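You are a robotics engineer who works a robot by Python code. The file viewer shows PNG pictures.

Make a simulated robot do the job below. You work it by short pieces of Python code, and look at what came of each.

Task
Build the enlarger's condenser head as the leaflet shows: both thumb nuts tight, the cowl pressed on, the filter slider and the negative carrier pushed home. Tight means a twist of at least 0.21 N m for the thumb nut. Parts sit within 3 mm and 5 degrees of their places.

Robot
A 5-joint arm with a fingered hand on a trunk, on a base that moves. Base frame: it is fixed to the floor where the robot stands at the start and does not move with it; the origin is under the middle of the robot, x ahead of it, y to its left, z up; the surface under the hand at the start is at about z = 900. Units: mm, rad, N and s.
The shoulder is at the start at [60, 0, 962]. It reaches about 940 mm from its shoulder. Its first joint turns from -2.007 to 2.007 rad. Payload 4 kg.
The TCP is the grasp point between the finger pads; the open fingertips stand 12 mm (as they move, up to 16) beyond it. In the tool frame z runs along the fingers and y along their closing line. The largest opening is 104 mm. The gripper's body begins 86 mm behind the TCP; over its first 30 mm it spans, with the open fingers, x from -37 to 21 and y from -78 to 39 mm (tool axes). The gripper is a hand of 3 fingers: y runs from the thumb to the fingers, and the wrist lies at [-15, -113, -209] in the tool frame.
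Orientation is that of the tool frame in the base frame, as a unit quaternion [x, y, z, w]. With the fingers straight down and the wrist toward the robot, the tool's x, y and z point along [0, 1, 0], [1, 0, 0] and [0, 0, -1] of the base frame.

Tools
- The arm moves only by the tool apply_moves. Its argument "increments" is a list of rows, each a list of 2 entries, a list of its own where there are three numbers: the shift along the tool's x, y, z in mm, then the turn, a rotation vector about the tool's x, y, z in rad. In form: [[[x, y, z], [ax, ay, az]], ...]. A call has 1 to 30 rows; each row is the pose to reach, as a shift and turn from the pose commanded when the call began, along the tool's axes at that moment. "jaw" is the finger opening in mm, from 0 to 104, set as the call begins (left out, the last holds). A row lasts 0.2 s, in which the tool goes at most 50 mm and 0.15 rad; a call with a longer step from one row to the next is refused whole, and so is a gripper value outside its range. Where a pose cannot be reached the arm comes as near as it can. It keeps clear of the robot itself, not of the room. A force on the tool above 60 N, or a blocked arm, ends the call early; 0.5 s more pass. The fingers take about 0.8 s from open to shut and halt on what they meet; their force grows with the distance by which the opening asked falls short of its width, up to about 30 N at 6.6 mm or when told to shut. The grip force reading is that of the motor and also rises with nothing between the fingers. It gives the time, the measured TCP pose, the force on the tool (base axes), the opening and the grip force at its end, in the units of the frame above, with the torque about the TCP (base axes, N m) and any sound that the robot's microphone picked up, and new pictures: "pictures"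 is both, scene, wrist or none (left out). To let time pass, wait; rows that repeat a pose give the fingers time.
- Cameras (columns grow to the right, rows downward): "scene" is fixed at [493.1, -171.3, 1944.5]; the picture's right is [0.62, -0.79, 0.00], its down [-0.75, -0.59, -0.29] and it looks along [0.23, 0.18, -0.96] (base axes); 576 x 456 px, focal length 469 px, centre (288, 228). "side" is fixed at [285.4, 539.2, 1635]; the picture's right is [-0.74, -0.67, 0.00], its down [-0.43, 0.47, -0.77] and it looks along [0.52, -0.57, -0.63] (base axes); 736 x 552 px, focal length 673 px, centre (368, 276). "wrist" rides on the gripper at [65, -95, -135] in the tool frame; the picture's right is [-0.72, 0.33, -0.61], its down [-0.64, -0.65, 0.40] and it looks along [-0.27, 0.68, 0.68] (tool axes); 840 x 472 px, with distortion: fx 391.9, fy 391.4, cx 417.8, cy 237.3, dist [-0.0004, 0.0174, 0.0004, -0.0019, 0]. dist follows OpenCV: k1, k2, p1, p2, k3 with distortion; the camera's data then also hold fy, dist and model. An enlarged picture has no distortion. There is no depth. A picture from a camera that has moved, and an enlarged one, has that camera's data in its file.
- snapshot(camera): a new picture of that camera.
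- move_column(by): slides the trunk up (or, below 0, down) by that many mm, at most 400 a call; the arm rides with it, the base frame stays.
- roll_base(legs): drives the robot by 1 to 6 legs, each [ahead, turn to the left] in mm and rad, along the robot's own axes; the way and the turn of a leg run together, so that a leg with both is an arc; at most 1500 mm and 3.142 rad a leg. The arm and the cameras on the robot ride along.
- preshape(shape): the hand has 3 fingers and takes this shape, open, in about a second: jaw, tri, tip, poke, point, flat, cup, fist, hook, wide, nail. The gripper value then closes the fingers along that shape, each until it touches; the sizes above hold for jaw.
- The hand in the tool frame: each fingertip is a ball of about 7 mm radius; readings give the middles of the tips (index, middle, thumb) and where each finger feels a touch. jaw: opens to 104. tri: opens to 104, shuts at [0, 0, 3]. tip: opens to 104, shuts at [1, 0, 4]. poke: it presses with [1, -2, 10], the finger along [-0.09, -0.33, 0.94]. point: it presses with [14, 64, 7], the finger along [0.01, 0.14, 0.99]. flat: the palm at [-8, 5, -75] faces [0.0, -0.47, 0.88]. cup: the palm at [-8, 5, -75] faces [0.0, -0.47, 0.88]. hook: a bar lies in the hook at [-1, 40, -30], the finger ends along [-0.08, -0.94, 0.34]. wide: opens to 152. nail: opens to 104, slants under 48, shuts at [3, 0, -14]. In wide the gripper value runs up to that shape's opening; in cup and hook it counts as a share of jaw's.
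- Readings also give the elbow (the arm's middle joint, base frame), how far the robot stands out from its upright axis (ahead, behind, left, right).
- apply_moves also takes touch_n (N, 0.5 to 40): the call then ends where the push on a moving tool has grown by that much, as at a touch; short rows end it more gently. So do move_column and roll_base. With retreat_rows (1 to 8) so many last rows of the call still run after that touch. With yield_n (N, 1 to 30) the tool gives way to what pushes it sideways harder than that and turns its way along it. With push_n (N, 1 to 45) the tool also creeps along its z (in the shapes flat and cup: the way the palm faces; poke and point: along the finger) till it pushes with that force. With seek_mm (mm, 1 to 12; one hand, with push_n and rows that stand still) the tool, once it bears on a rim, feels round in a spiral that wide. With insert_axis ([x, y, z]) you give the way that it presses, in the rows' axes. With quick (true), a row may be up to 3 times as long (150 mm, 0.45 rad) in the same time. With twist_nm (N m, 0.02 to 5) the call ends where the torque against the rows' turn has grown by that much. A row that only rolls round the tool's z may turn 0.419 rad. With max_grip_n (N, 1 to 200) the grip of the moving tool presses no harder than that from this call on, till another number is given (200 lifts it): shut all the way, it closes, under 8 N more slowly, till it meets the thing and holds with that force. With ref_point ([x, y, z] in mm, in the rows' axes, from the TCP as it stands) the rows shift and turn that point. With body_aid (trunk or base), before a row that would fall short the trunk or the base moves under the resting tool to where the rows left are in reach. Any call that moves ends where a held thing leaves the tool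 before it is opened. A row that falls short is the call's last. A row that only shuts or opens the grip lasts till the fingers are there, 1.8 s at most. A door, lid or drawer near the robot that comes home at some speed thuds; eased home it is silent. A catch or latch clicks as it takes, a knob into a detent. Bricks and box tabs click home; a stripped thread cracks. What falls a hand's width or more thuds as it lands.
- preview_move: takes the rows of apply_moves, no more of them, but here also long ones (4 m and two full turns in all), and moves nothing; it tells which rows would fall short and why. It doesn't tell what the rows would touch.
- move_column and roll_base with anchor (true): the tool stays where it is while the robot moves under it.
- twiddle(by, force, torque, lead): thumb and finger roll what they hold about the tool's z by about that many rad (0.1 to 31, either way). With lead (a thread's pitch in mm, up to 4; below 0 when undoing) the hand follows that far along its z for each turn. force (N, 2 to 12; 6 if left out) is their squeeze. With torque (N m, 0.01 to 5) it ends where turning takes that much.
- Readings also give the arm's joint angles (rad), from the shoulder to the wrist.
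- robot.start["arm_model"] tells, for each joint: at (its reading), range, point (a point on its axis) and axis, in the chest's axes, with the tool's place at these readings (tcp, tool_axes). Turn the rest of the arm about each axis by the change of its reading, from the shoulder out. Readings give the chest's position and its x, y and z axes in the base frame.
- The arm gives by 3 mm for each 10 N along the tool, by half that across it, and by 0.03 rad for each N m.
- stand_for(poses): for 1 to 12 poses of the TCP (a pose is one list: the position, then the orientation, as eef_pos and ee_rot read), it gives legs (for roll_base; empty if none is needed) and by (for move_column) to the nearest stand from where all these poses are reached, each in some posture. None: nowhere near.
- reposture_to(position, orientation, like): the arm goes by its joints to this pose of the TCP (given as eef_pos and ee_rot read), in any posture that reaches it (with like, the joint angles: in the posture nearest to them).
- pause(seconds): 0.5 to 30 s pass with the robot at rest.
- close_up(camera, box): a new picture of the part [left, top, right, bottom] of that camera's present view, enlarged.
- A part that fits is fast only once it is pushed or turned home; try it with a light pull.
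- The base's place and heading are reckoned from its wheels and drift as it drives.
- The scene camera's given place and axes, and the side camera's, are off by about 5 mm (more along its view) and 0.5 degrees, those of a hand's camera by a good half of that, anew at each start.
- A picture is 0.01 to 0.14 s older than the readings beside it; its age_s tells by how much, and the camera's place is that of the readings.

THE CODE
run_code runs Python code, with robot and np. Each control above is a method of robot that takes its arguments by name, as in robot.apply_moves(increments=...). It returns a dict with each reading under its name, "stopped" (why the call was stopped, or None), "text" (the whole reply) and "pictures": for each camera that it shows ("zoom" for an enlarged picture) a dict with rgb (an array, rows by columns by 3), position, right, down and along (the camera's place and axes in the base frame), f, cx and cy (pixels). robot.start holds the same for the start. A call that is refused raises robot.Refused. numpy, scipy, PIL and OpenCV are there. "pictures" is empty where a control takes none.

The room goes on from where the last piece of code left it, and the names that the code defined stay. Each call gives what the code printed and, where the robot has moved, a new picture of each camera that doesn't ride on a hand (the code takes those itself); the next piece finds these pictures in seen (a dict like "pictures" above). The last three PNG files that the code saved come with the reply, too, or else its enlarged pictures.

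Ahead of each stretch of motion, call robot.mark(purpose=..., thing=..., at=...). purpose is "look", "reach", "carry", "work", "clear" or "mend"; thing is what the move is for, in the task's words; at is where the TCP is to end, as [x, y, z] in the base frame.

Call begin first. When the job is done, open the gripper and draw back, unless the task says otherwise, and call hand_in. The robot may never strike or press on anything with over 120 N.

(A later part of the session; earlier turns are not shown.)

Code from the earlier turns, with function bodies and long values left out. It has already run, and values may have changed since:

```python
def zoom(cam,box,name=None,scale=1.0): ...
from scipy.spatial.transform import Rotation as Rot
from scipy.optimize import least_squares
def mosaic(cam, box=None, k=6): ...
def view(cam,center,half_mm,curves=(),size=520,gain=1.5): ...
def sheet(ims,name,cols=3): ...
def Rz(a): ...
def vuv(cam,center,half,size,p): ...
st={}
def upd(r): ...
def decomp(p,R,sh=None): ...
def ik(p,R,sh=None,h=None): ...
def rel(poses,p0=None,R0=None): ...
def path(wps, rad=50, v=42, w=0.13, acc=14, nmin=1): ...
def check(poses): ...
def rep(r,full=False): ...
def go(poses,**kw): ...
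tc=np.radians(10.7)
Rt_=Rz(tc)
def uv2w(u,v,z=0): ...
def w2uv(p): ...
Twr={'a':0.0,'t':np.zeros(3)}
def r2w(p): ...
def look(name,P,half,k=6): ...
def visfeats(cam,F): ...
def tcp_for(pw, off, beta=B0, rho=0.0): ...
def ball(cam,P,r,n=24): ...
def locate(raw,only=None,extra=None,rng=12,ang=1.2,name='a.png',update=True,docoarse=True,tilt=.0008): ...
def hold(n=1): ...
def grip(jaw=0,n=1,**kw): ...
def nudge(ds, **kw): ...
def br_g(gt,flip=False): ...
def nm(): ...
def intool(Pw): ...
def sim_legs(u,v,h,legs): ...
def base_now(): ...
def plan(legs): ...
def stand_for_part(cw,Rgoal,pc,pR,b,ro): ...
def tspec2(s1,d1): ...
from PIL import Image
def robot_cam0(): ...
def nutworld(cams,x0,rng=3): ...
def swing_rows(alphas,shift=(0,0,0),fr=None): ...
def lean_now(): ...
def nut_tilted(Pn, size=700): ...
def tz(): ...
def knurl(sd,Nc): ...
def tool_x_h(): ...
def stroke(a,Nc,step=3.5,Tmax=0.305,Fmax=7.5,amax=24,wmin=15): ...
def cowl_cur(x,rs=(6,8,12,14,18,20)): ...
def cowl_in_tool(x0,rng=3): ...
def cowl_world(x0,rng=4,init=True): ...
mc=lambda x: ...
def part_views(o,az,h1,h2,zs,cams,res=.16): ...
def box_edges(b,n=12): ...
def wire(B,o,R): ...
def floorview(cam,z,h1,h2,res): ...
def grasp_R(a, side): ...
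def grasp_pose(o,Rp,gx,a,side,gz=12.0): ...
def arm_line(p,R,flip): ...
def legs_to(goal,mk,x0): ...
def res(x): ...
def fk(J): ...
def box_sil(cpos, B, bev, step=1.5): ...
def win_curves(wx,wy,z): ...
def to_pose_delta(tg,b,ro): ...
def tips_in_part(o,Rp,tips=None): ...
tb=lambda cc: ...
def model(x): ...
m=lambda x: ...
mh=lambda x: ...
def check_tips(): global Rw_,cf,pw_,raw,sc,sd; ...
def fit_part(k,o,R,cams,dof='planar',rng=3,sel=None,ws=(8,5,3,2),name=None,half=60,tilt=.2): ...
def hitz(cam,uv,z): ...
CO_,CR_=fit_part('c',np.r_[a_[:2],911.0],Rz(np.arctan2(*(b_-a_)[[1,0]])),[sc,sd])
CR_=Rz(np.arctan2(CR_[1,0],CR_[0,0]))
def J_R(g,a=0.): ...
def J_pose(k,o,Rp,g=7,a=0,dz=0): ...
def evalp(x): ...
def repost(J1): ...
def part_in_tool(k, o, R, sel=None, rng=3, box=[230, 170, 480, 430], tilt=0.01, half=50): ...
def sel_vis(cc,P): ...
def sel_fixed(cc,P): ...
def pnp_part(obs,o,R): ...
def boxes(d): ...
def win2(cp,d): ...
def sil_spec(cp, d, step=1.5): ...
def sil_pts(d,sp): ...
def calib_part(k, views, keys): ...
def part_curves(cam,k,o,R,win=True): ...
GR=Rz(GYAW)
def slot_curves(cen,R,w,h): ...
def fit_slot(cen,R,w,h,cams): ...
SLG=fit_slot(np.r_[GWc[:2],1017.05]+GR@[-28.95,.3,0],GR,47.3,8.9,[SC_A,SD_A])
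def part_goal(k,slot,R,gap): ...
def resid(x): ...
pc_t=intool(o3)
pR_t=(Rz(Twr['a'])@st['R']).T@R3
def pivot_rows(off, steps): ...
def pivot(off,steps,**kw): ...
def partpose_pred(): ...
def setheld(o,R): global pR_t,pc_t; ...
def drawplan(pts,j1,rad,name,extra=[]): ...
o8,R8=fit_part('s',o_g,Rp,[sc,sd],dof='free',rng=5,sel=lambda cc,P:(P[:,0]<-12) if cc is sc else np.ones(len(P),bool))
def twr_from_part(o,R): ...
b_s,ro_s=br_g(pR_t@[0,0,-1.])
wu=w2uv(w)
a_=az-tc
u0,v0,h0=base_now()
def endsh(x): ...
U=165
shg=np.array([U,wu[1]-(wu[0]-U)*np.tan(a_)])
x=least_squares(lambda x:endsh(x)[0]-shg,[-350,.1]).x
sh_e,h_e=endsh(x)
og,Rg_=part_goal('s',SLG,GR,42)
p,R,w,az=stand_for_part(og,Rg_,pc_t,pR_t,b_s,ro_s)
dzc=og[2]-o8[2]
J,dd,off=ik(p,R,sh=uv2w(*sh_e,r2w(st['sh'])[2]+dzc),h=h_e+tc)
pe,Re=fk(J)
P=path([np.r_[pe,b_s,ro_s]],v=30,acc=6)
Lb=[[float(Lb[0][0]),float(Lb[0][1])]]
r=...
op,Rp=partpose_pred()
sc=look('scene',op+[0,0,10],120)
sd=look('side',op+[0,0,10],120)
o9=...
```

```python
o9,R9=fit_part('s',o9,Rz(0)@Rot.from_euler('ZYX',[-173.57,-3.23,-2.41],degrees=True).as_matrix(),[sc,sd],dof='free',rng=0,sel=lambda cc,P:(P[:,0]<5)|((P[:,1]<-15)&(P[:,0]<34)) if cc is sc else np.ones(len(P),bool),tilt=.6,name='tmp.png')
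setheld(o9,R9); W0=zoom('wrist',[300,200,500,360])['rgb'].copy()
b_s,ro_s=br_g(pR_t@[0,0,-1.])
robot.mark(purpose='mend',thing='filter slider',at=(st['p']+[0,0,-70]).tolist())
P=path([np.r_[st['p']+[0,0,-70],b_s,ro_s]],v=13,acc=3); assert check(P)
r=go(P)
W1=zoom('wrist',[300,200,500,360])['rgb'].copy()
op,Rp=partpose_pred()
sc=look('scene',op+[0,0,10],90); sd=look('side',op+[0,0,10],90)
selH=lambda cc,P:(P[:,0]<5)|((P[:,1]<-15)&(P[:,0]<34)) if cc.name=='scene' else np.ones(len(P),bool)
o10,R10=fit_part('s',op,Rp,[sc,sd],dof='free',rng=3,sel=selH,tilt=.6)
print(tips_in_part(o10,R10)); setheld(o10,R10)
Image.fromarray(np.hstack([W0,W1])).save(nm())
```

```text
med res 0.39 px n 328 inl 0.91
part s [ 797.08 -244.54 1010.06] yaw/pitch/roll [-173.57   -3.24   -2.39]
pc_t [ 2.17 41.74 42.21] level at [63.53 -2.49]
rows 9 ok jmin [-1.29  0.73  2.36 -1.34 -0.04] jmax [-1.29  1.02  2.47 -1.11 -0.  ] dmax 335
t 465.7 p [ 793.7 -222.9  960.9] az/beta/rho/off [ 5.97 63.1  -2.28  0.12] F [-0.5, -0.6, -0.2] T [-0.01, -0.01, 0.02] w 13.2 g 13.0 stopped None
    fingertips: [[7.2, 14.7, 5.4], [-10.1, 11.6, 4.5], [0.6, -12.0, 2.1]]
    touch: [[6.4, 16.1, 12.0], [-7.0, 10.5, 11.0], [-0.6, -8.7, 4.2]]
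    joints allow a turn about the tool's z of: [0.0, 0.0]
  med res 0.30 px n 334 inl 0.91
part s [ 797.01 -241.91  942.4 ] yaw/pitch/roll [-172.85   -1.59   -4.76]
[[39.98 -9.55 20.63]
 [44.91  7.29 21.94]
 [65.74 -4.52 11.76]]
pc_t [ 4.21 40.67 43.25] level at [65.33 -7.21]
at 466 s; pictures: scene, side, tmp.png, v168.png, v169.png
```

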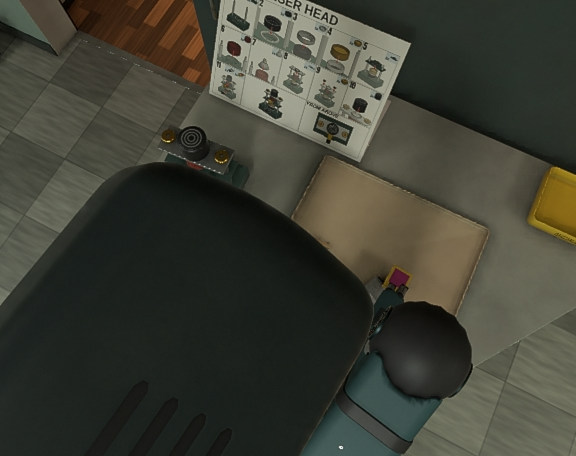

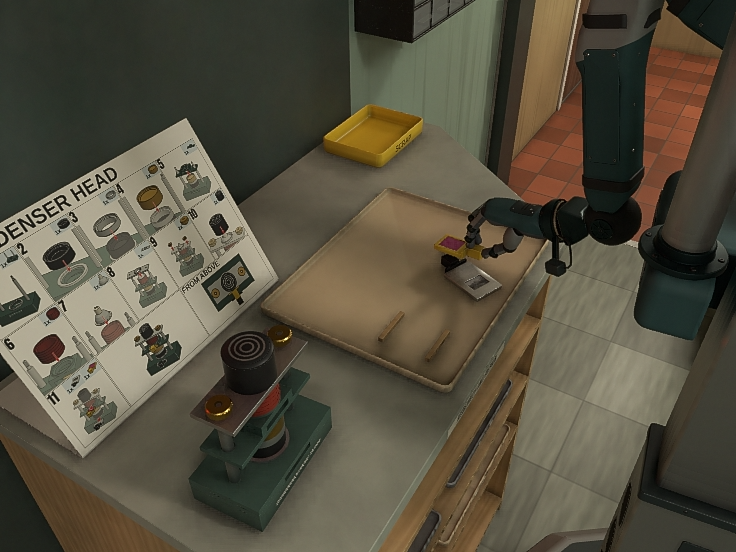

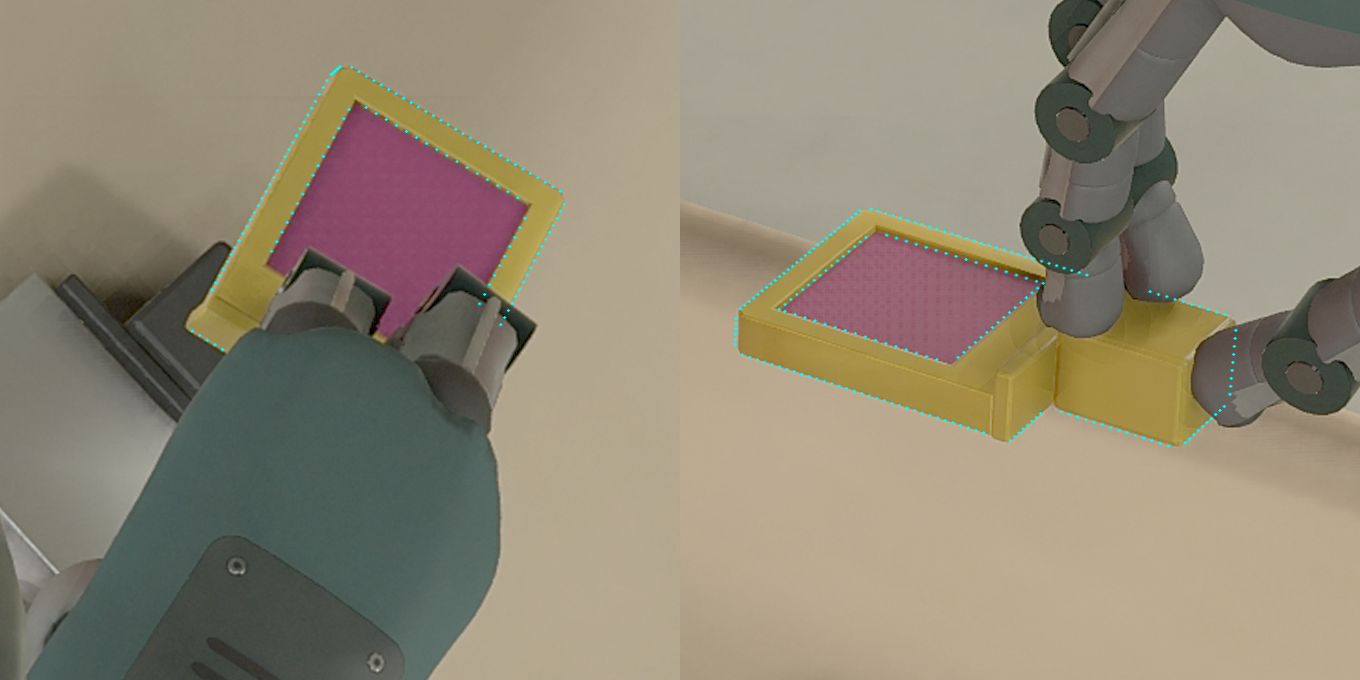

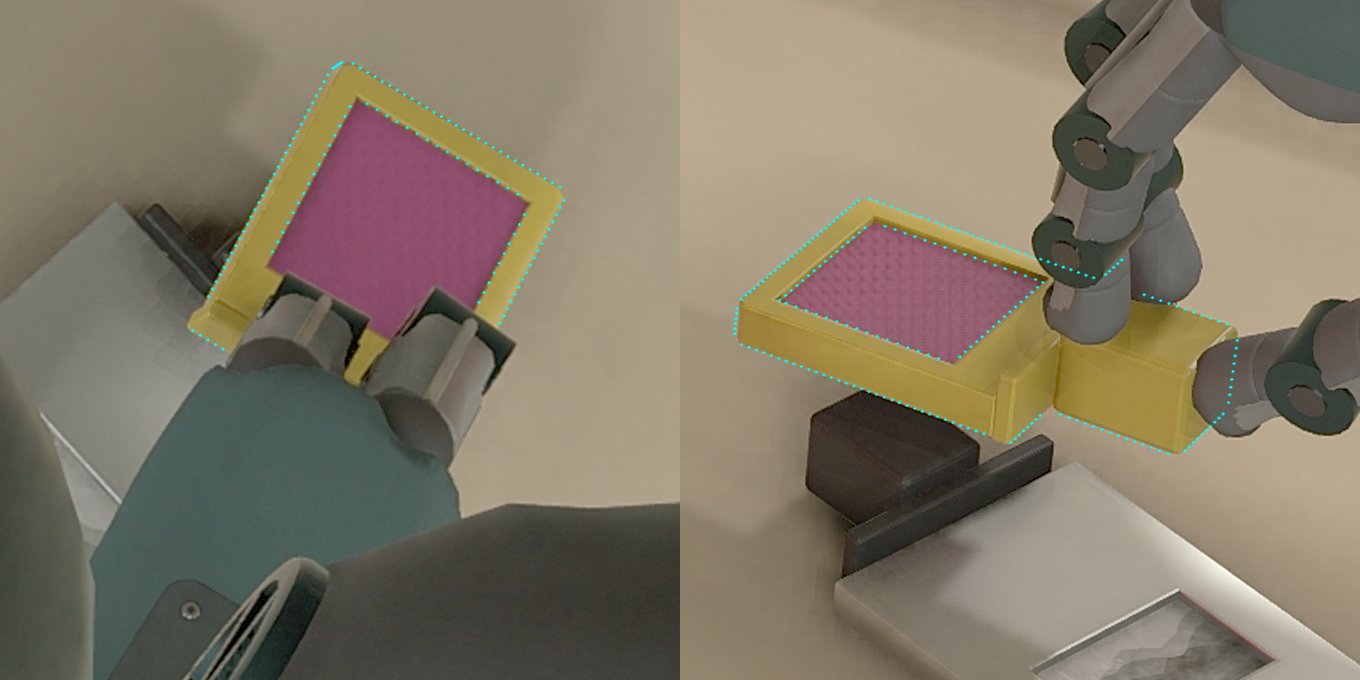

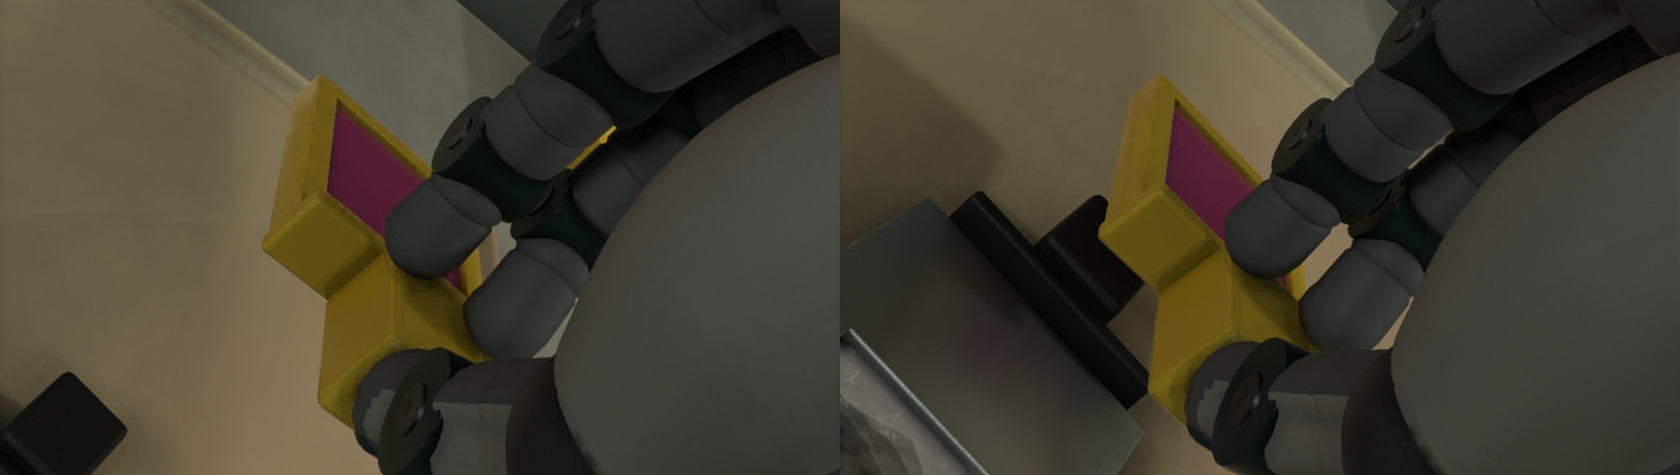

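```python
az0,b0_,r0_,_=decomp(st['p'],st['R'])
zb=min((o10+R10@[x,y,0])[2] for x in (-22.9,33) for y in (-23,23)); print('lowest corner',zb)
dw=Rz(-Twr['a'])@(Rt_@np.array([6,-58,0.]))
dz=911.2-zb
robot.mark(purpose='mend',thing='filter slider',at=(st['p']+dw+[0,0,dz]).round(1).tolist())
P=path([np.r_[st['p']+dw*.8+[0,0,-3],b0_+.02,r0_],np.r_[st['p']+dw+[0,0,-12],b0_+.025,r0_],np.r_[st['p']+dw+[0,0,dz+3],b0_+.025,r0_]],rad=12,v=15,acc=4); assert check(P)
print(np.array([w2uv(r2w(q)) for q,_ in P]).round(0))
r=go(P)
if st['gripper_width']>9:
    r=nudge([[0,0,-2],[0,0,-4],[0,0,-6],[0,0,-7]],touch_n=1.5)
op,Rp=partpose_pred()
sc=look('scene',op+[0,0,10],90); sd=look('side',op+[0,0,10],90)
o11,R11=fit_part('s',op,Rp,[sc,sd],dof='free',rng=3,sel=selH,tilt=.6)
print(tips_in_part(o11,R11))
```

```text
lowest corner 939.8544556986839
rows 8 ok jmin [-1.28  1.01  2.26 -1.35 -0.04] jmax [-1.17  1.11  2.36 -1.33 -0.04] dmax 364
[[ 683. -384.  963.]
 [ 684. -391.  963.]
 [ 685. -402.  962.]
 [ 687. -416.  961.]
 [ 688. -430.  958.]
 [ 689. -437.  949.]
 [ 689. -438.  942.]
 [ 689. -438.  938.]]
t 467.8 p [ 815.6 -275.8  934.8] az/beta/rho/off [-0.54 64.59 -2.59 -0.08] F [-0.1, 0.5, -0.9] T [-0.04, 0.02, 0.01] w 12.7 g 13.3 stopped None
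    fingertips: [[7.2, 14.7, 5.4], [-10.1, 11.6, 4.5], [0.6, -12.0, 2.1]]
    touch: [[6.8, 15.4, 12.0], [-7.2, 10.8, 11.0], [-0.6, -8.2, 4.0]]
    joints allow a turn about the tool's z of: [0.0, 0.0]
t 469.2 p [ 815.7 -277.   930.4] az/beta/rho/off [-0.79 64.59 -2.7   0.15] F [-0.4, 0.5, -0.5] T [-0.02, 0.02, -0.03] w 14.4 g 12.8 stopped stopped in row 4: the force on the tool changed by as much as was asked; the commanded pose now lies on the row's line, as far along as the tool got
    fingertips: [[7.2, 14.7, 5.4], [-10.0, 10.0, 2.1], [1.2, -12.8, 2.1]]
    touch: [[8.9, 15.7, 12.8], [-5.6, 7.1, 9.0], [1.2, -8.9, 4.0]]
    joints allow a turn about the tool's z of: [0.0, 0.0]
    stopped in row 4: the force on the tool changed by as much as was asked; the commanded pose now lies on the row's line, as far along as the tool got
  med res 0.17 px n 325 inl 0.93
part s [ 815.56 -303.23  913.16] yaw/pitch/roll [-179.91    1.09   -3.53]
[[41.02 -7.75 21.9 ]
 [48.27  8.66 24.52]
 [67.58 -3.26 13.12]]
at 469 s; pictures: scene, side, v170.png
```

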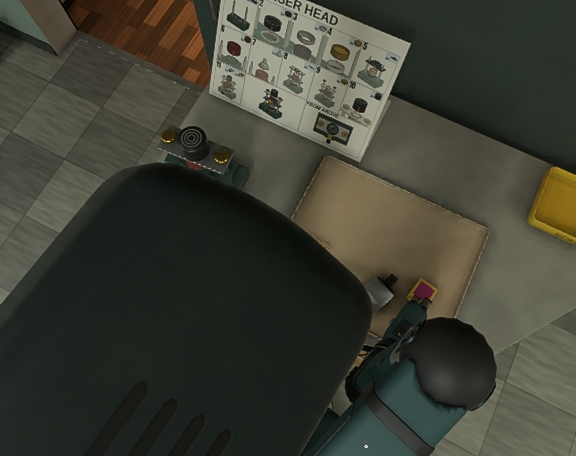

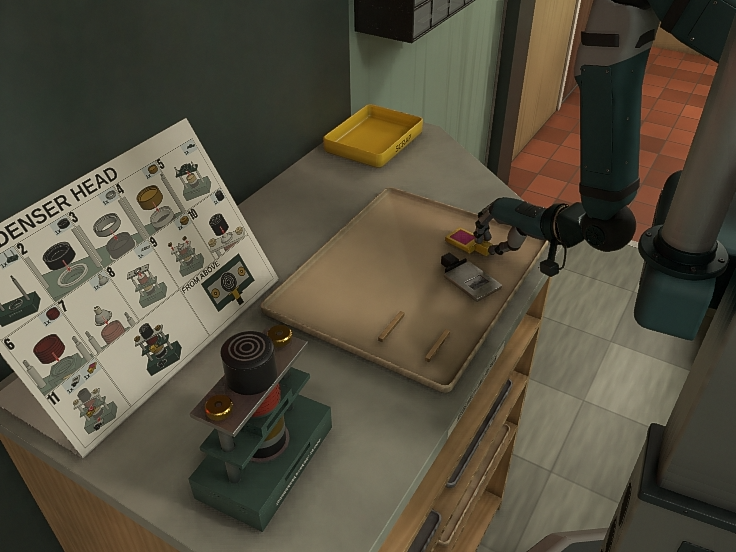

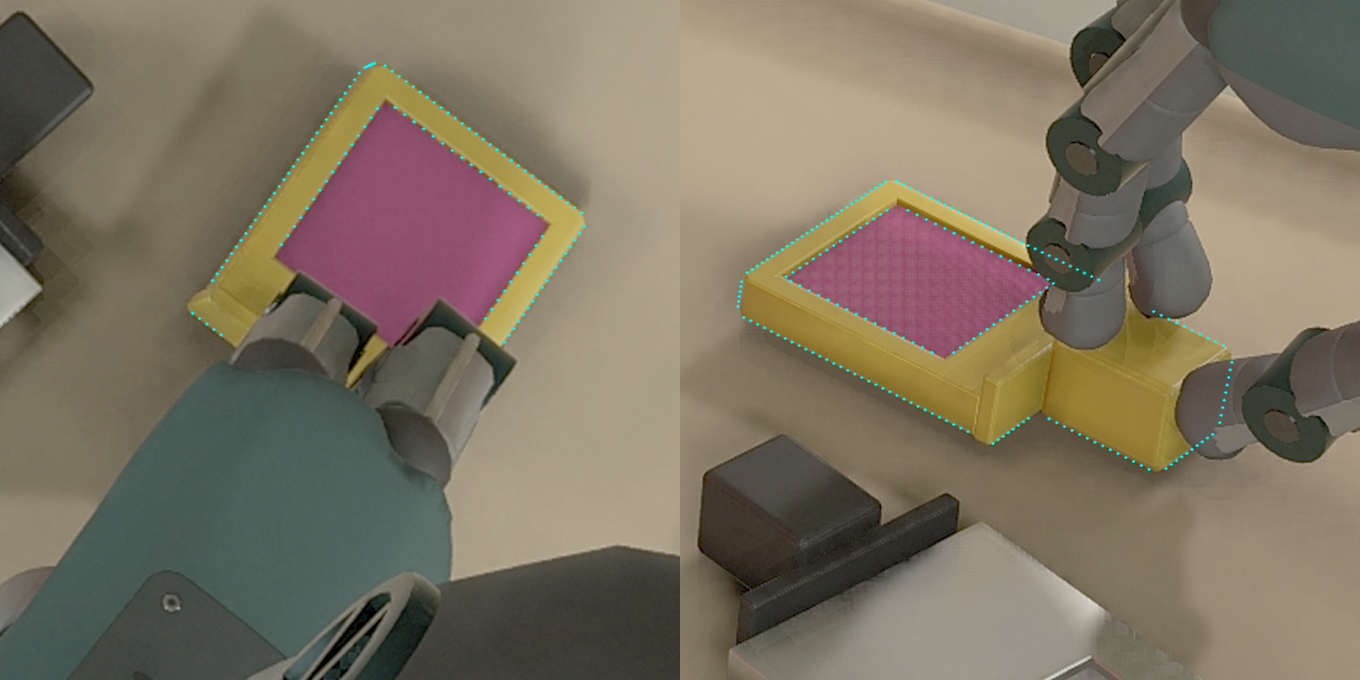

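```python
az0,b0_,r0_,_=decomp(st['p'],st['R'])
P=hold(2)+path([np.r_[st['p']+[0,0,14],b0_-.03,r0_],np.r_[st['p']+[2,0,34],np.radians(48),np.radians(-4)]],rad=10,v=20,acc=8,w=.1); assert check(P)
r=go(P,jaw=34)
r=upd(robot.preshape(shape='nail')); rep(r)
r=grip(40,2)
sc=look('scene',o11+[0,0,30],100); sd=look('side',o11+[-20,0,40],100)
o12,R12=fit_part('s',np.r_[o11[:2],911.2],Rz(np.radians(-179.9)),[sc,sd],dof='planar',rng=3,half=75)
zm=robot.close_up(camera='wrist',box=[260,160,580,400]); Image.fromarray(zm['pictures']['zoom']['rgb']).save(nm())
```

```text
rows 7 ok jmin [-1.17  0.84  2.25 -1.36 -0.07] jmax [-1.17  1.12  2.29 -0.81 -0.05] dmax 367
t 471.8 p [ 817.8 -277.8  965.3] az/beta/rho/off [-0.8  48.22 -3.9   0.17] F [-0.1, 0.0, -0.1] T [0.0, 0.01, 0.01] w 32.9 g 0.0 stopped None
    fingertips: [[5.4, 24.5, 4.8], [-11.8, 23.9, 4.1], [-0.4, -25.1, 3.4]]
    joints allow a turn about the tool's z of: [0.0, 0.0]
t 472.7 p [ 817.7 -277.8  965.1] az/beta/rho/off [-0.8  48.22 -3.9   0.17] F [0.7, -0.3, -0.2] T [-0.04, -0.01, 0.03] w 98.1 g 0.2 stopped None
    fingertips: [[1.3, 59.6, 1.7], [-8.8, -3.2, -41.4], [0.0, -58.0, 2.0]]
t 474.2 p [ 817.8 -277.8  965.1] az/beta/rho/off [-0.8  48.22 -3.9   0.17] F [-0.3, -0.3, 0.0] T [0.02, -0.02, -0.02] w 40.5 g 0.0 stopped None
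    mean force: [0.07, -0.13, -0.02]
    fingertips: [[1.3, 27.0, -13.2], [-9.2, -4.1, -47.0], [0.3, -27.0, -14.8]]
    joints allow a turn about the tool's z of: [0.0, 0.0]
  med res 0.24 px n 336 inl 0.94
part s [ 817.75 -304.49  911.19] yaw/pitch/roll [178.03   0.01   0.01]
at 474 s; pictures: scene, side, v171.png, v172.png
```

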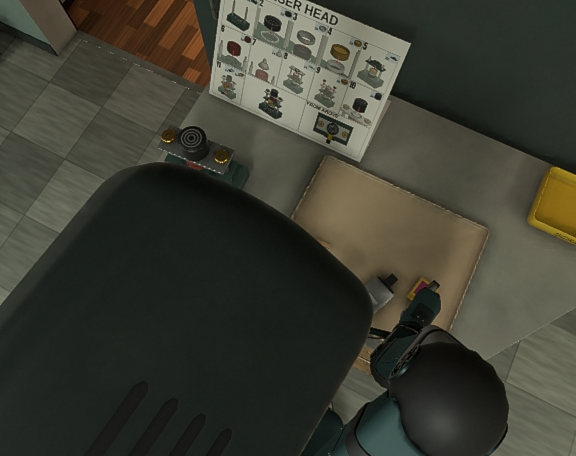

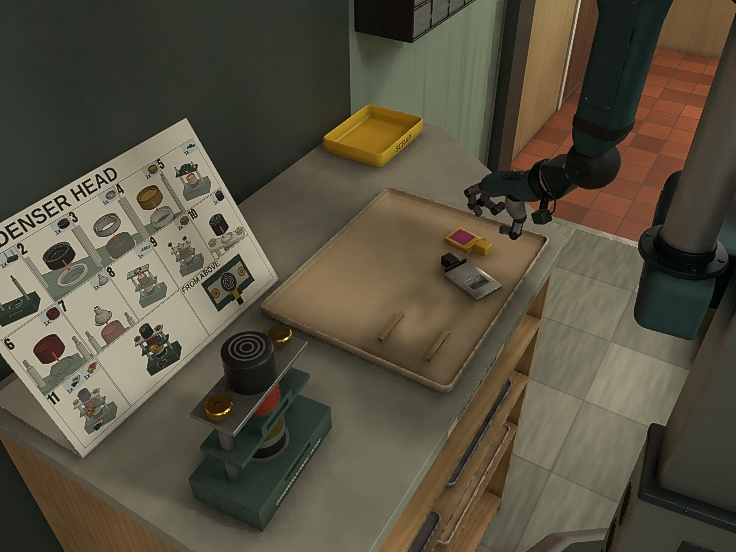

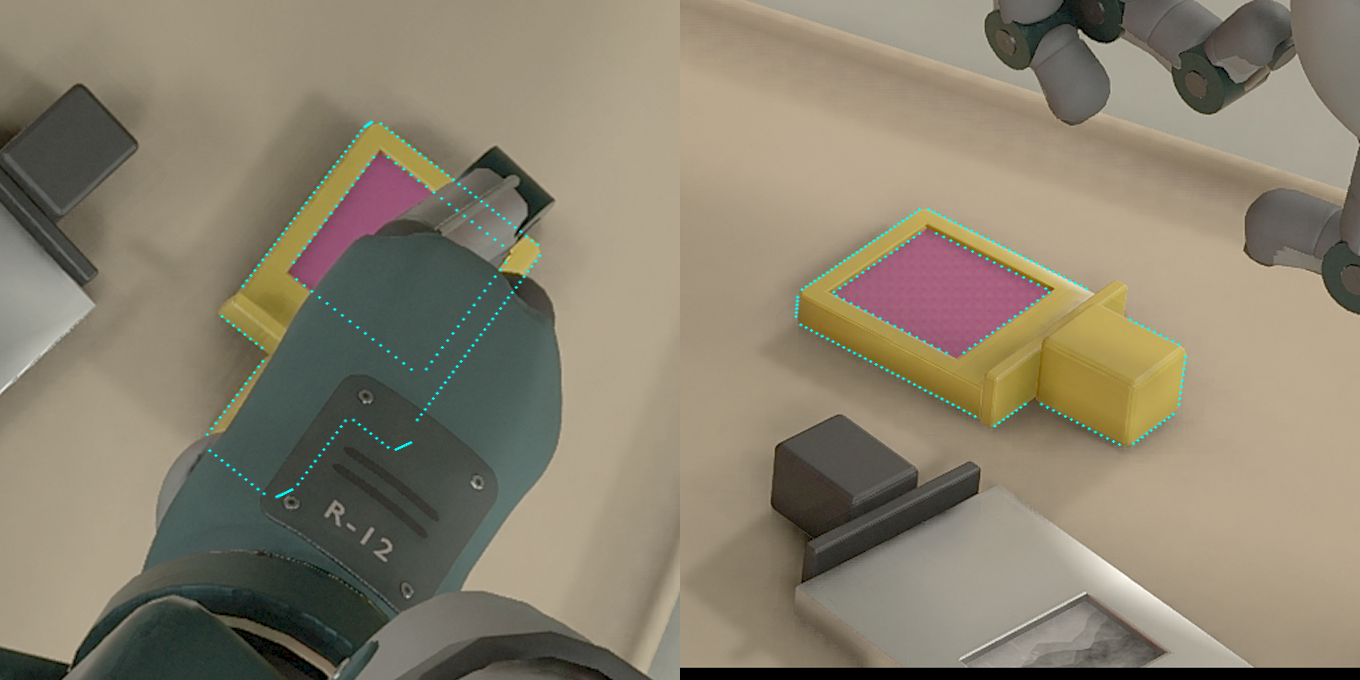

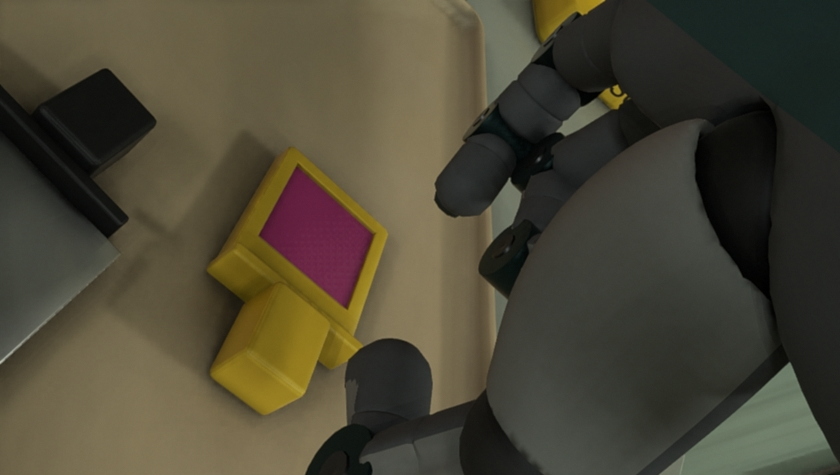

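```python
rw=mosaic('wrist',[120,100,520,420],3)
ex=lambda c:part_curves(c,'c',CO_,CR_)+part_curves(c,'s',o12,R12)
c=locate(rw,only=set(),extra=ex,rng=8,ang=1.5,name='tmp.png'); print(Twr,np.degrees(Twr['a']))
T=np.array(st['fingertips'],float); Tw=[r2w(st['p']+st['R']@t) for t in T]; print(tips_in_part(o12,R12))
mid=np.mean([Tw[0],Tw[2]],0)+[0,0,10]
sd=look('side',mid,80)
v1=view(sd,mid,55,[ball(sd,q,6.3) for q in Tw],900,2)
sheet([v1],nm(),1)
```

```text
coarse score 4.80 (median 1.97) a -1.20 d -2.0 -2.0 -2.0
  med res 0.36 px n 350 inl 0.78
  tool in world [ 762.97 -301.71  969.44] minus predicted [2.99 2.01 1.74] rot world/robot deg [-0.01  0.02 -4.68]
{'a': np.float64(-0.0816411311178135), 't': array([-29.45,  41.85,   4.34])} -4.677692247724886
[[ 30.86  -2.74  76.34]
 [ 68.03   5.92 103.97]
 [ 84.17  -2.03  67.53]]
at 474 s; pictures: tmp.png, v173.png
```

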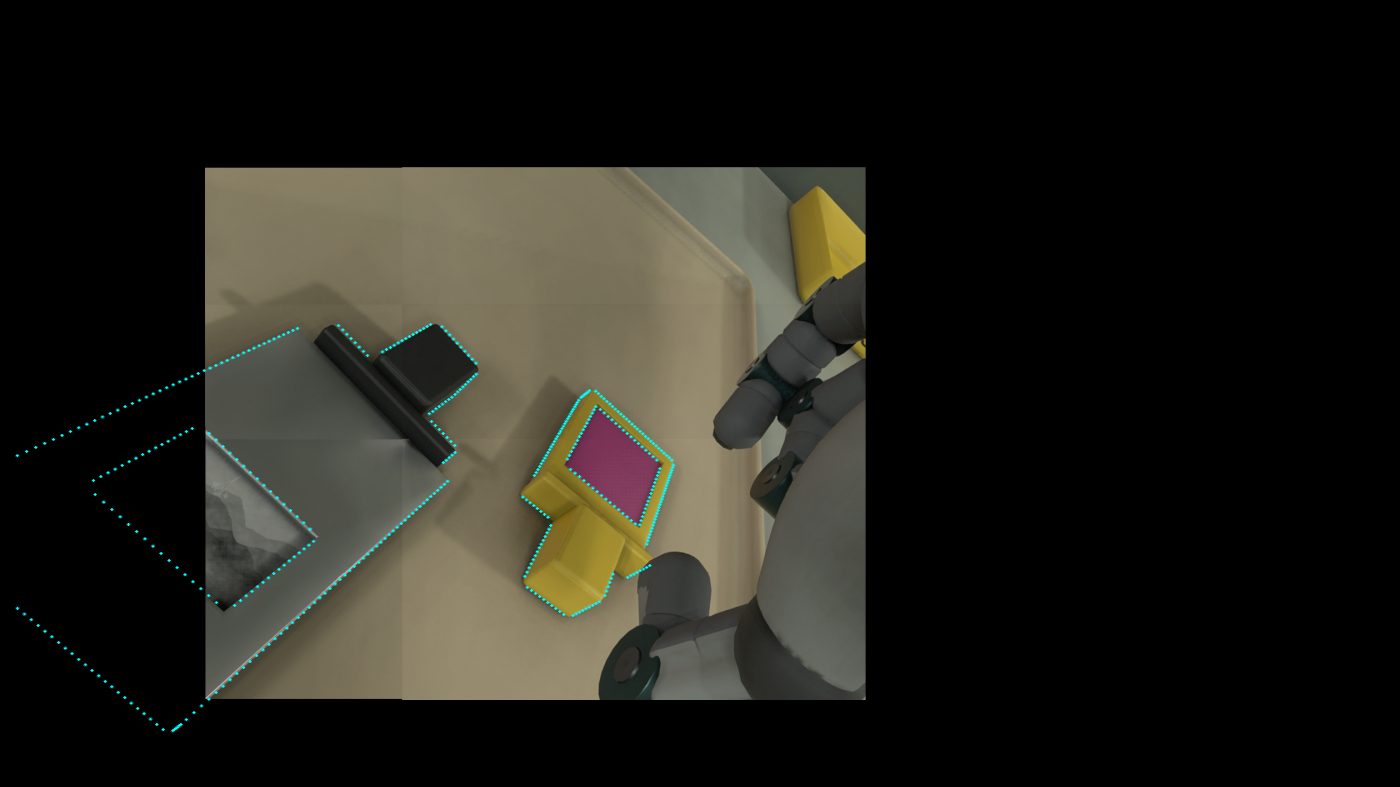

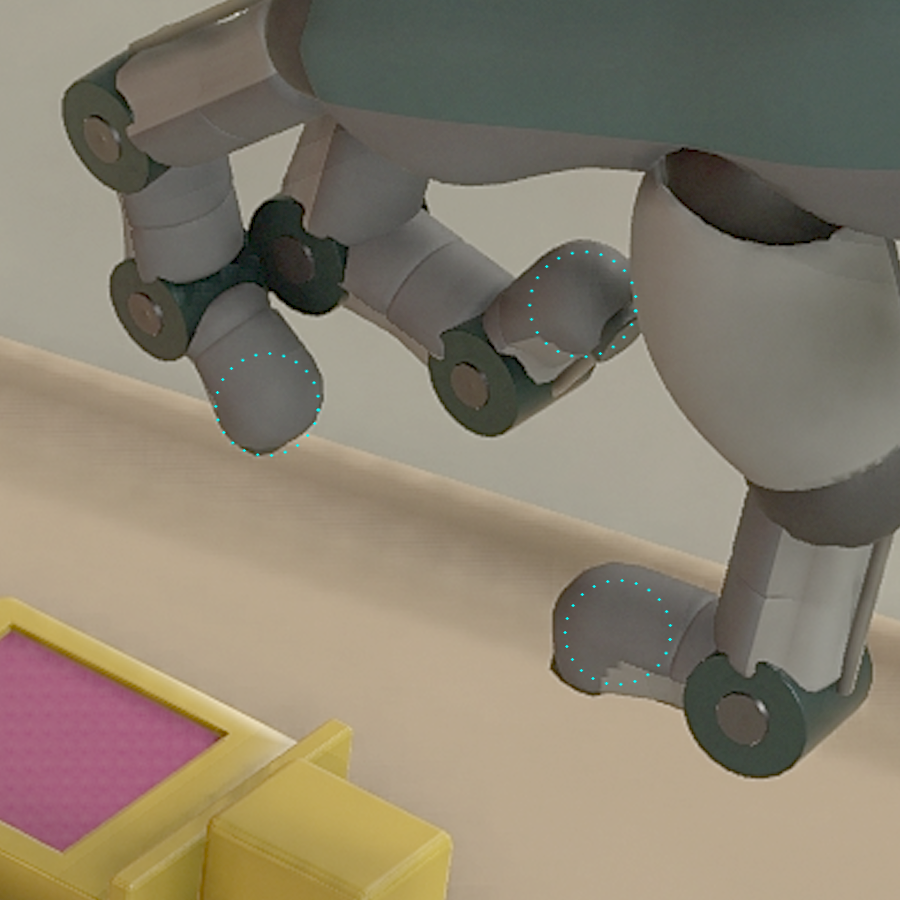

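```python
def on_tool_x(cam,uv,xt):
    d=cam.ray(uv); a=intool(cam.pos); b=intool(cam.pos+d)-a; return a+b*(xt-a[0])/b[0]
for nme,px,xt in [('idx ball',(268,400),1.3),('idx DIP',(143,314),9.5),('idx PIP',(100,139),10.5),('th ball',(615,625),.3),('th IP',(741,719),9.5),('th nail',(553,668),0.3),('th nail2',(553,668),-3),('th nail near',(590,692),5),('idx low',(262,455),1.3),('mid DIP',(469,385),-1.5)]:
    print(nme,on_tool_x(sd,vuv(sd,mid,55,900,px),xt).round(1))
print(st['fingertips'])
```

```text
idx ball [  1.3  27.  -13.9]
idx DIP [  9.5  42.8 -21.8]
idx PIP [ 10.5  54.7 -43. ]
th ball [  0.3 -26.4 -15.5]
th IP [  9.5 -49.8 -23.9]
th nail [  0.3 -20.6  -3.4]
th nail2 [ -3.  -19.1  -0.1]
th nail near [  5.  -28.4  -8.5]
idx low [ 1.3 25.5 -5.5]
mid DIP [ -1.5   3.1 -32.8]
[[1.3, 27.0, -13.2], [-9.2, -4.1, -47.0], [0.3, -27.0, -14.8]]
at 474 s; pictures: none, as the robot has not moved
```

```python
IDX=np.array([1.3,24.8,-13.3])
az0,b0_,r0_,_=decomp(st['p'],st['R'])
tg=tcp_for(o12+R12@[21.0,-0.4,17.7+5],IDX,b0_,r0_)
robot.mark(purpose='reach',thing='filter slider',at=(tg-[0,0,5]).round(1).tolist())
d=r2w(tg)-r2w(st['p']); print(d)
r=nudge([d*[.3,.3,.12],d*[.7,.7,.35],d*[1,1,.62],d*[1,1,.85],d,d],jaw=36)
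print(tips_in_part(o12,R12))
Tw=[r2w(st['p']+st['R']@np.array(t,float)) for t in st['fingertips']]
cen=o12+R12@[40,0,14]
sd=look('side',cen,70); rw=mosaic('wrist',[200,150,520,400],3)
c=locate(rw,only=set(),extra=ex,rng=3,ang=.4,name=None); print(tips_in_part(o12,R12))
Tw=[r2w(st['p']+st['R']@np.array(t,float)) for t in st['fingertips']]
sheet([view(cc,cen,45,[ball(cc,q,6.5) for q in Tw[::2]]+visfeats(cc,part_curves(cc,'s',o12,R12)),700,2) for cc in (sd,c)],nm(),2)
```

```text
[ 11.96  -2.72 -53.3 ]
t 475.6 p [ 831.7 -279.9  910.5] az/beta/rho/off [-1.08 48.14 -4.14  0.31] F [0.2, -0.9, -0.2] T [0.0, 0.0, 0.02] w 34.8 g 0.0 stopped None
    fingertips: [[1.6, 24.9, -13.8], [-9.2, -4.1, -47.0], [1.1, -25.7, -14.7]]
    joints allow a turn about the tool's z of: [0.0, 0.0]
[[19.24 -0.35 21.87]
 [54.19  8.61 49.4 ]
 [69.08 -0.09 13.08]]
  coarse score 3.31 (median 2.19) a 0.20 d 2.0 0.0 -2.0
  med res 0.35 px n 244 inl 0.93
  tool in world [ 776.39 -305.64  915.14] minus predicted [-0.27 -0.7   0.31] rot world/robot deg [ 0.01  0.04 -4.84]
[[19.48  0.42 22.18]
 [54.46  9.28 49.7 ]
 [69.32  0.54 13.39]]
at 476 s; pictures: scene, side, v174.png
```

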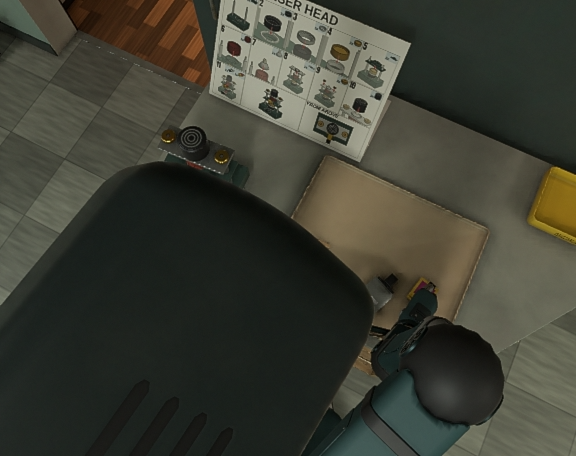

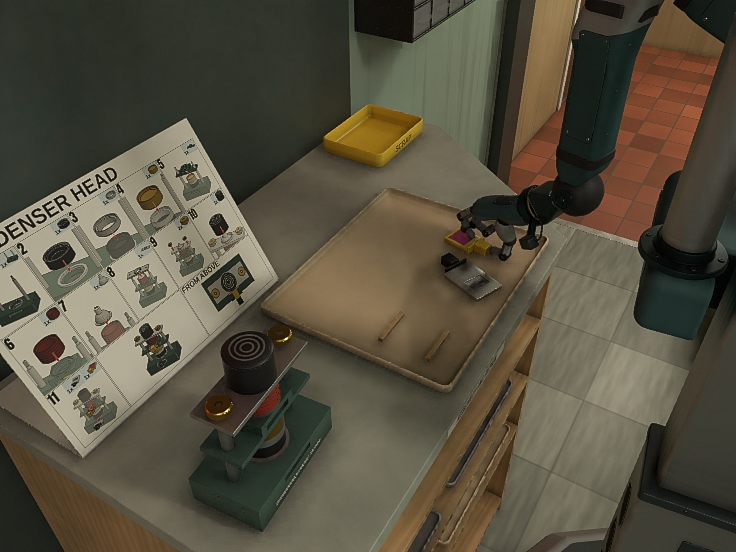

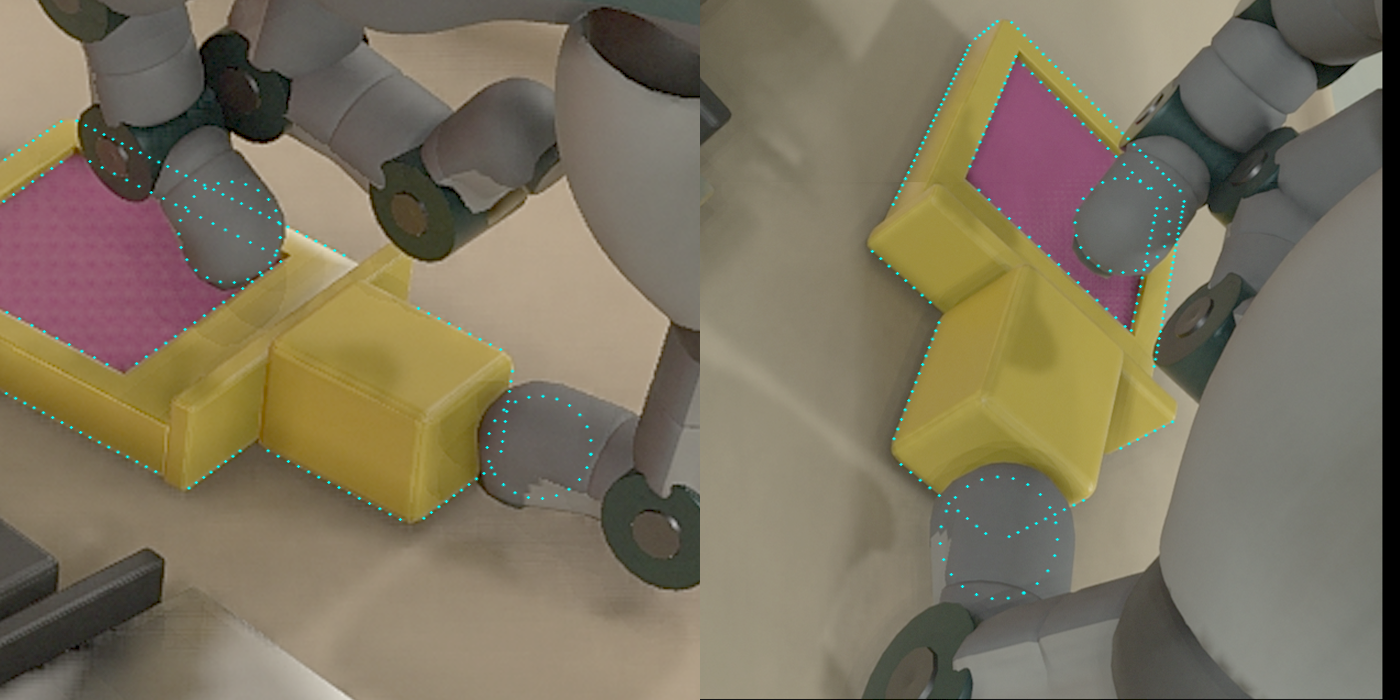

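```python
e=R12@[1.3,-.4,0]
r=nudge([e+[0,0,-2],e+[0,0,-3.5],e+[0,0,-5],e+[0,0,-6],e+[0,0,-7]],touch_n=1.5)
print(tips_in_part(o12,R12))
r=grip(0,4,max_grip_n=10)
sc=look('scene',cen,90); sd=look('side',cen,90)
selN=lambda cc,P:((P[:,0]<-5)|(P[:,1]<-15)&(P[:,0]<34))&(P[:,1]<5) if cc.name=='scene' else np.ones(len(P),bool)
o13,R13=fit_part('s',o12,R12,[sc,sd],dof='free',rng=2,sel=selN)
print(tips_in_part(o13,R13))
tp=lambda: np.array([t for t in st['touch'] if not isinstance(t,str) and t is not None],float)
print(st['touch'])
```

```text
t 477.3 p [ 828.9 -278.   904.1] az/beta/rho/off [-0.7  48.14 -3.77 -0.08] F [0.1, 0.5, 0.1] T [0.0, -0.02, 0.0] w 36.5 g 0.1 stopped stopped in row 5: the force on the tool changed by as much as was asked; the commanded pose now lies on the row's line, as far along as the tool got
    fingertips: [[1.6, 24.9, -13.8], [-9.2, -4.1, -47.0], [1.7, -25.8, -15.7]]
    touch: [[5.2, 20.6, -5.9], -, [-1.1, -48.9, -10.4]]
    joints allow a turn about the tool's z of: [0.0, 0.0]
    stopped in row 5: the force on the tool changed by as much as was asked; the commanded pose now lies on the row's line, as far along as the tool got
[[22.17 -1.55 15.78]
 [57.18  7.21 43.3 ]
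 [72.29 -2.23  7.92]]
t 479.1 p [ 828.4 -277.8  905.3] az/beta/rho/off [-0.61 48.06 -3.77 -0.2 ] F [0.5, -0.2, 2.7] T [0.01, 0.03, 0.05] w 26.3 g 9.9 stopped None
    mean force: [0.06, -0.18, 1.74]
    fingertips: [[2.6, 20.0, -14.0], [-8.8, -3.9, -56.8], [2.4, -21.8, -14.9]]
    touch: [[0.5, 14.6, -10.7], -, [-2.0, -16.3, -7.9]]
    joints allow a turn about the tool's z of: [0.0, 0.0]
  med res 0.23 px n 261 inl 0.88
part s [ 816.49 -304.06  911.18] yaw/pitch/roll [178.28   0.21   0.16]
[[26.12 -2.54 16.27]
 [57.82  6.27 54.35]
 [67.35 -2.98  9.35]]
[[0.5, 14.6, -10.7], None, [-2.0, -16.3, -7.9]]
at 479 s; pictures: scene, side, v175.png
```

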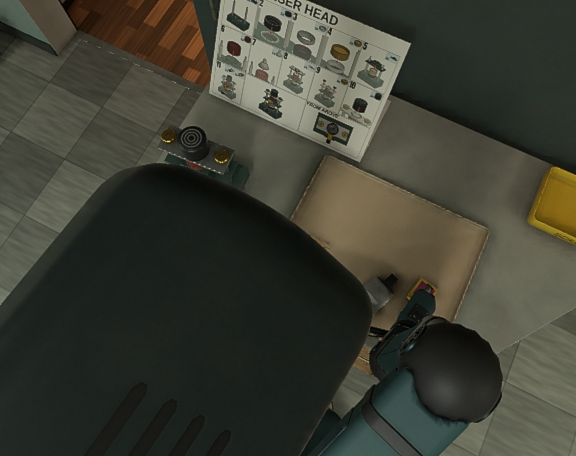

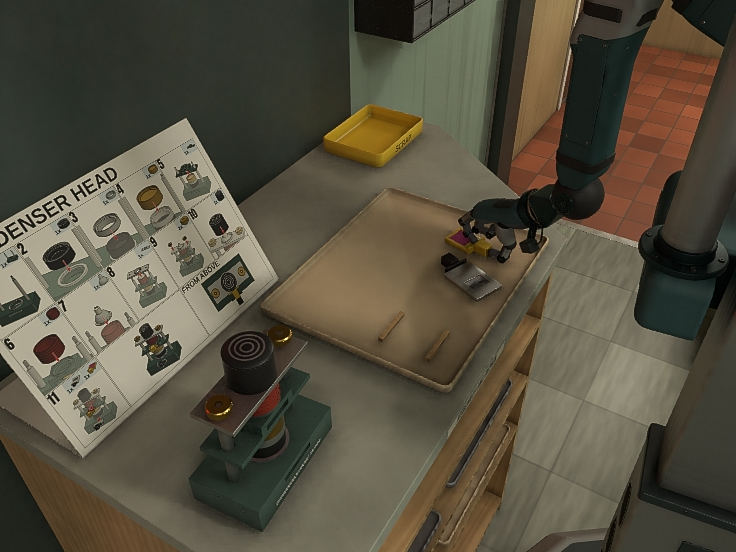

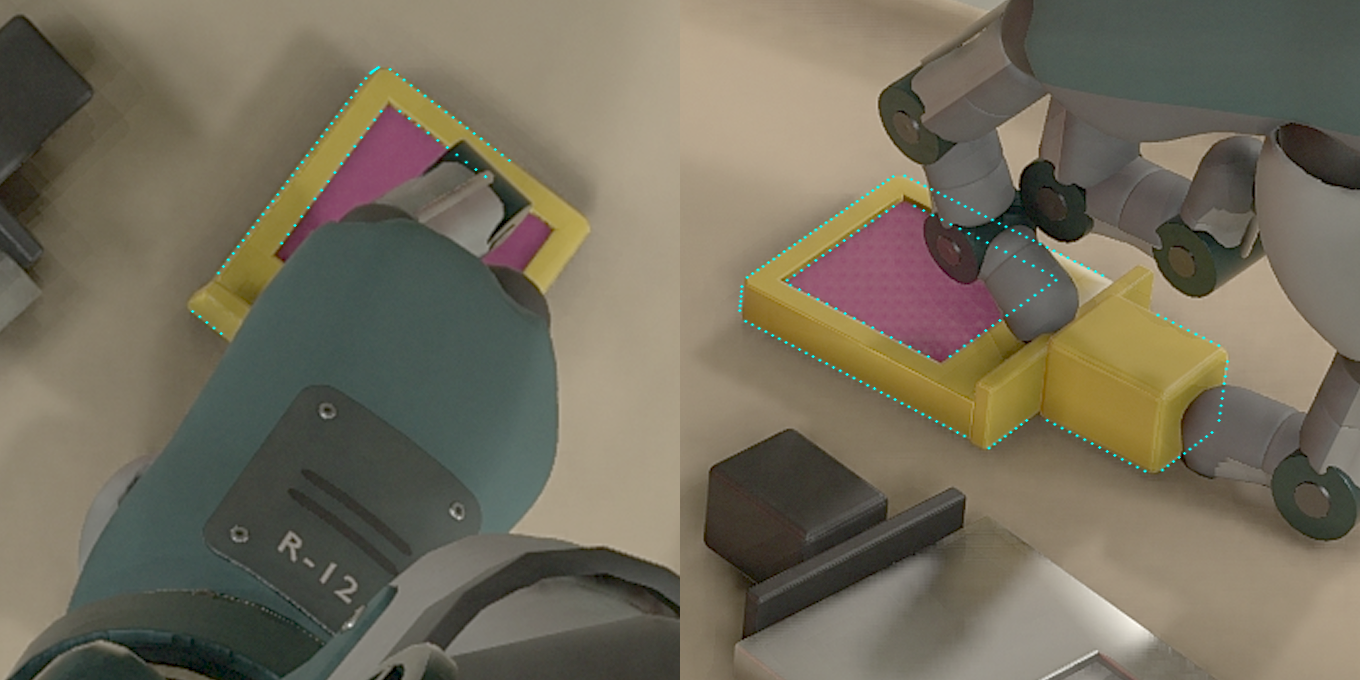

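```python
robot.mark(purpose='carry',thing='filter slider',at=[690,270,1010])
setheld(o13,R13); Wa=zoom('wrist',[300,200,500,360])['rgb'].copy()
r=nudge([[0,0,3],[0,0,8],[0,0,16],[0,0,25],[0,0,31],[0,0,33]])
op,Rp=partpose_pred()
sc=look('scene',op+[0,0,10],90); sd=look('side',op+[0,0,10],90)
o14,R14=fit_part('s',op,Rp,[sc,sd],dof='free',rng=3,sel=selN,tilt=.6)
print(tips_in_part(o14,R14)); setheld(o14,R14)
Wb=zoom('wrist',[300,200,500,360])['rgb'].copy(); Image.fromarray(np.hstack([Wa,Wb])).save(nm())
```

```text
pc_t [ 1.47 42.65  6.95] level at [47.85 -3.76]
t 480.7 p [ 829.3 -279.   938.8] az/beta/rho/off [-0.85 48.14 -3.87  0.03] F [-0.3, 0.4, -0.3] T [0.0, 0.03, 0.02] w 25.7 g 9.3 stopped None
    fingertips: [[2.0, 19.4, -14.5], [-8.9, -3.3, -59.0], [1.7, -21.7, -14.0]]
    touch: [[0.9, 14.5, -11.3], -, [-0.5, -16.8, -6.8]]
    joints allow a turn about the tool's z of: [0.0, 0.0]
  med res 0.27 px n 276 inl 0.89
part s [ 816.95 -305.05  945.15] yaw/pitch/roll [177.74   1.54   0.77]
[[26.13 -1.25 16.85]
 [56.01  7.77 57.35]
 [66.59 -1.22  9.57]]
pc_t [ 1.71 42.39  6.47] level at [46.56 -2.9 ]
at 481 s; pictures: scene, side, v176.png, v177.png
```

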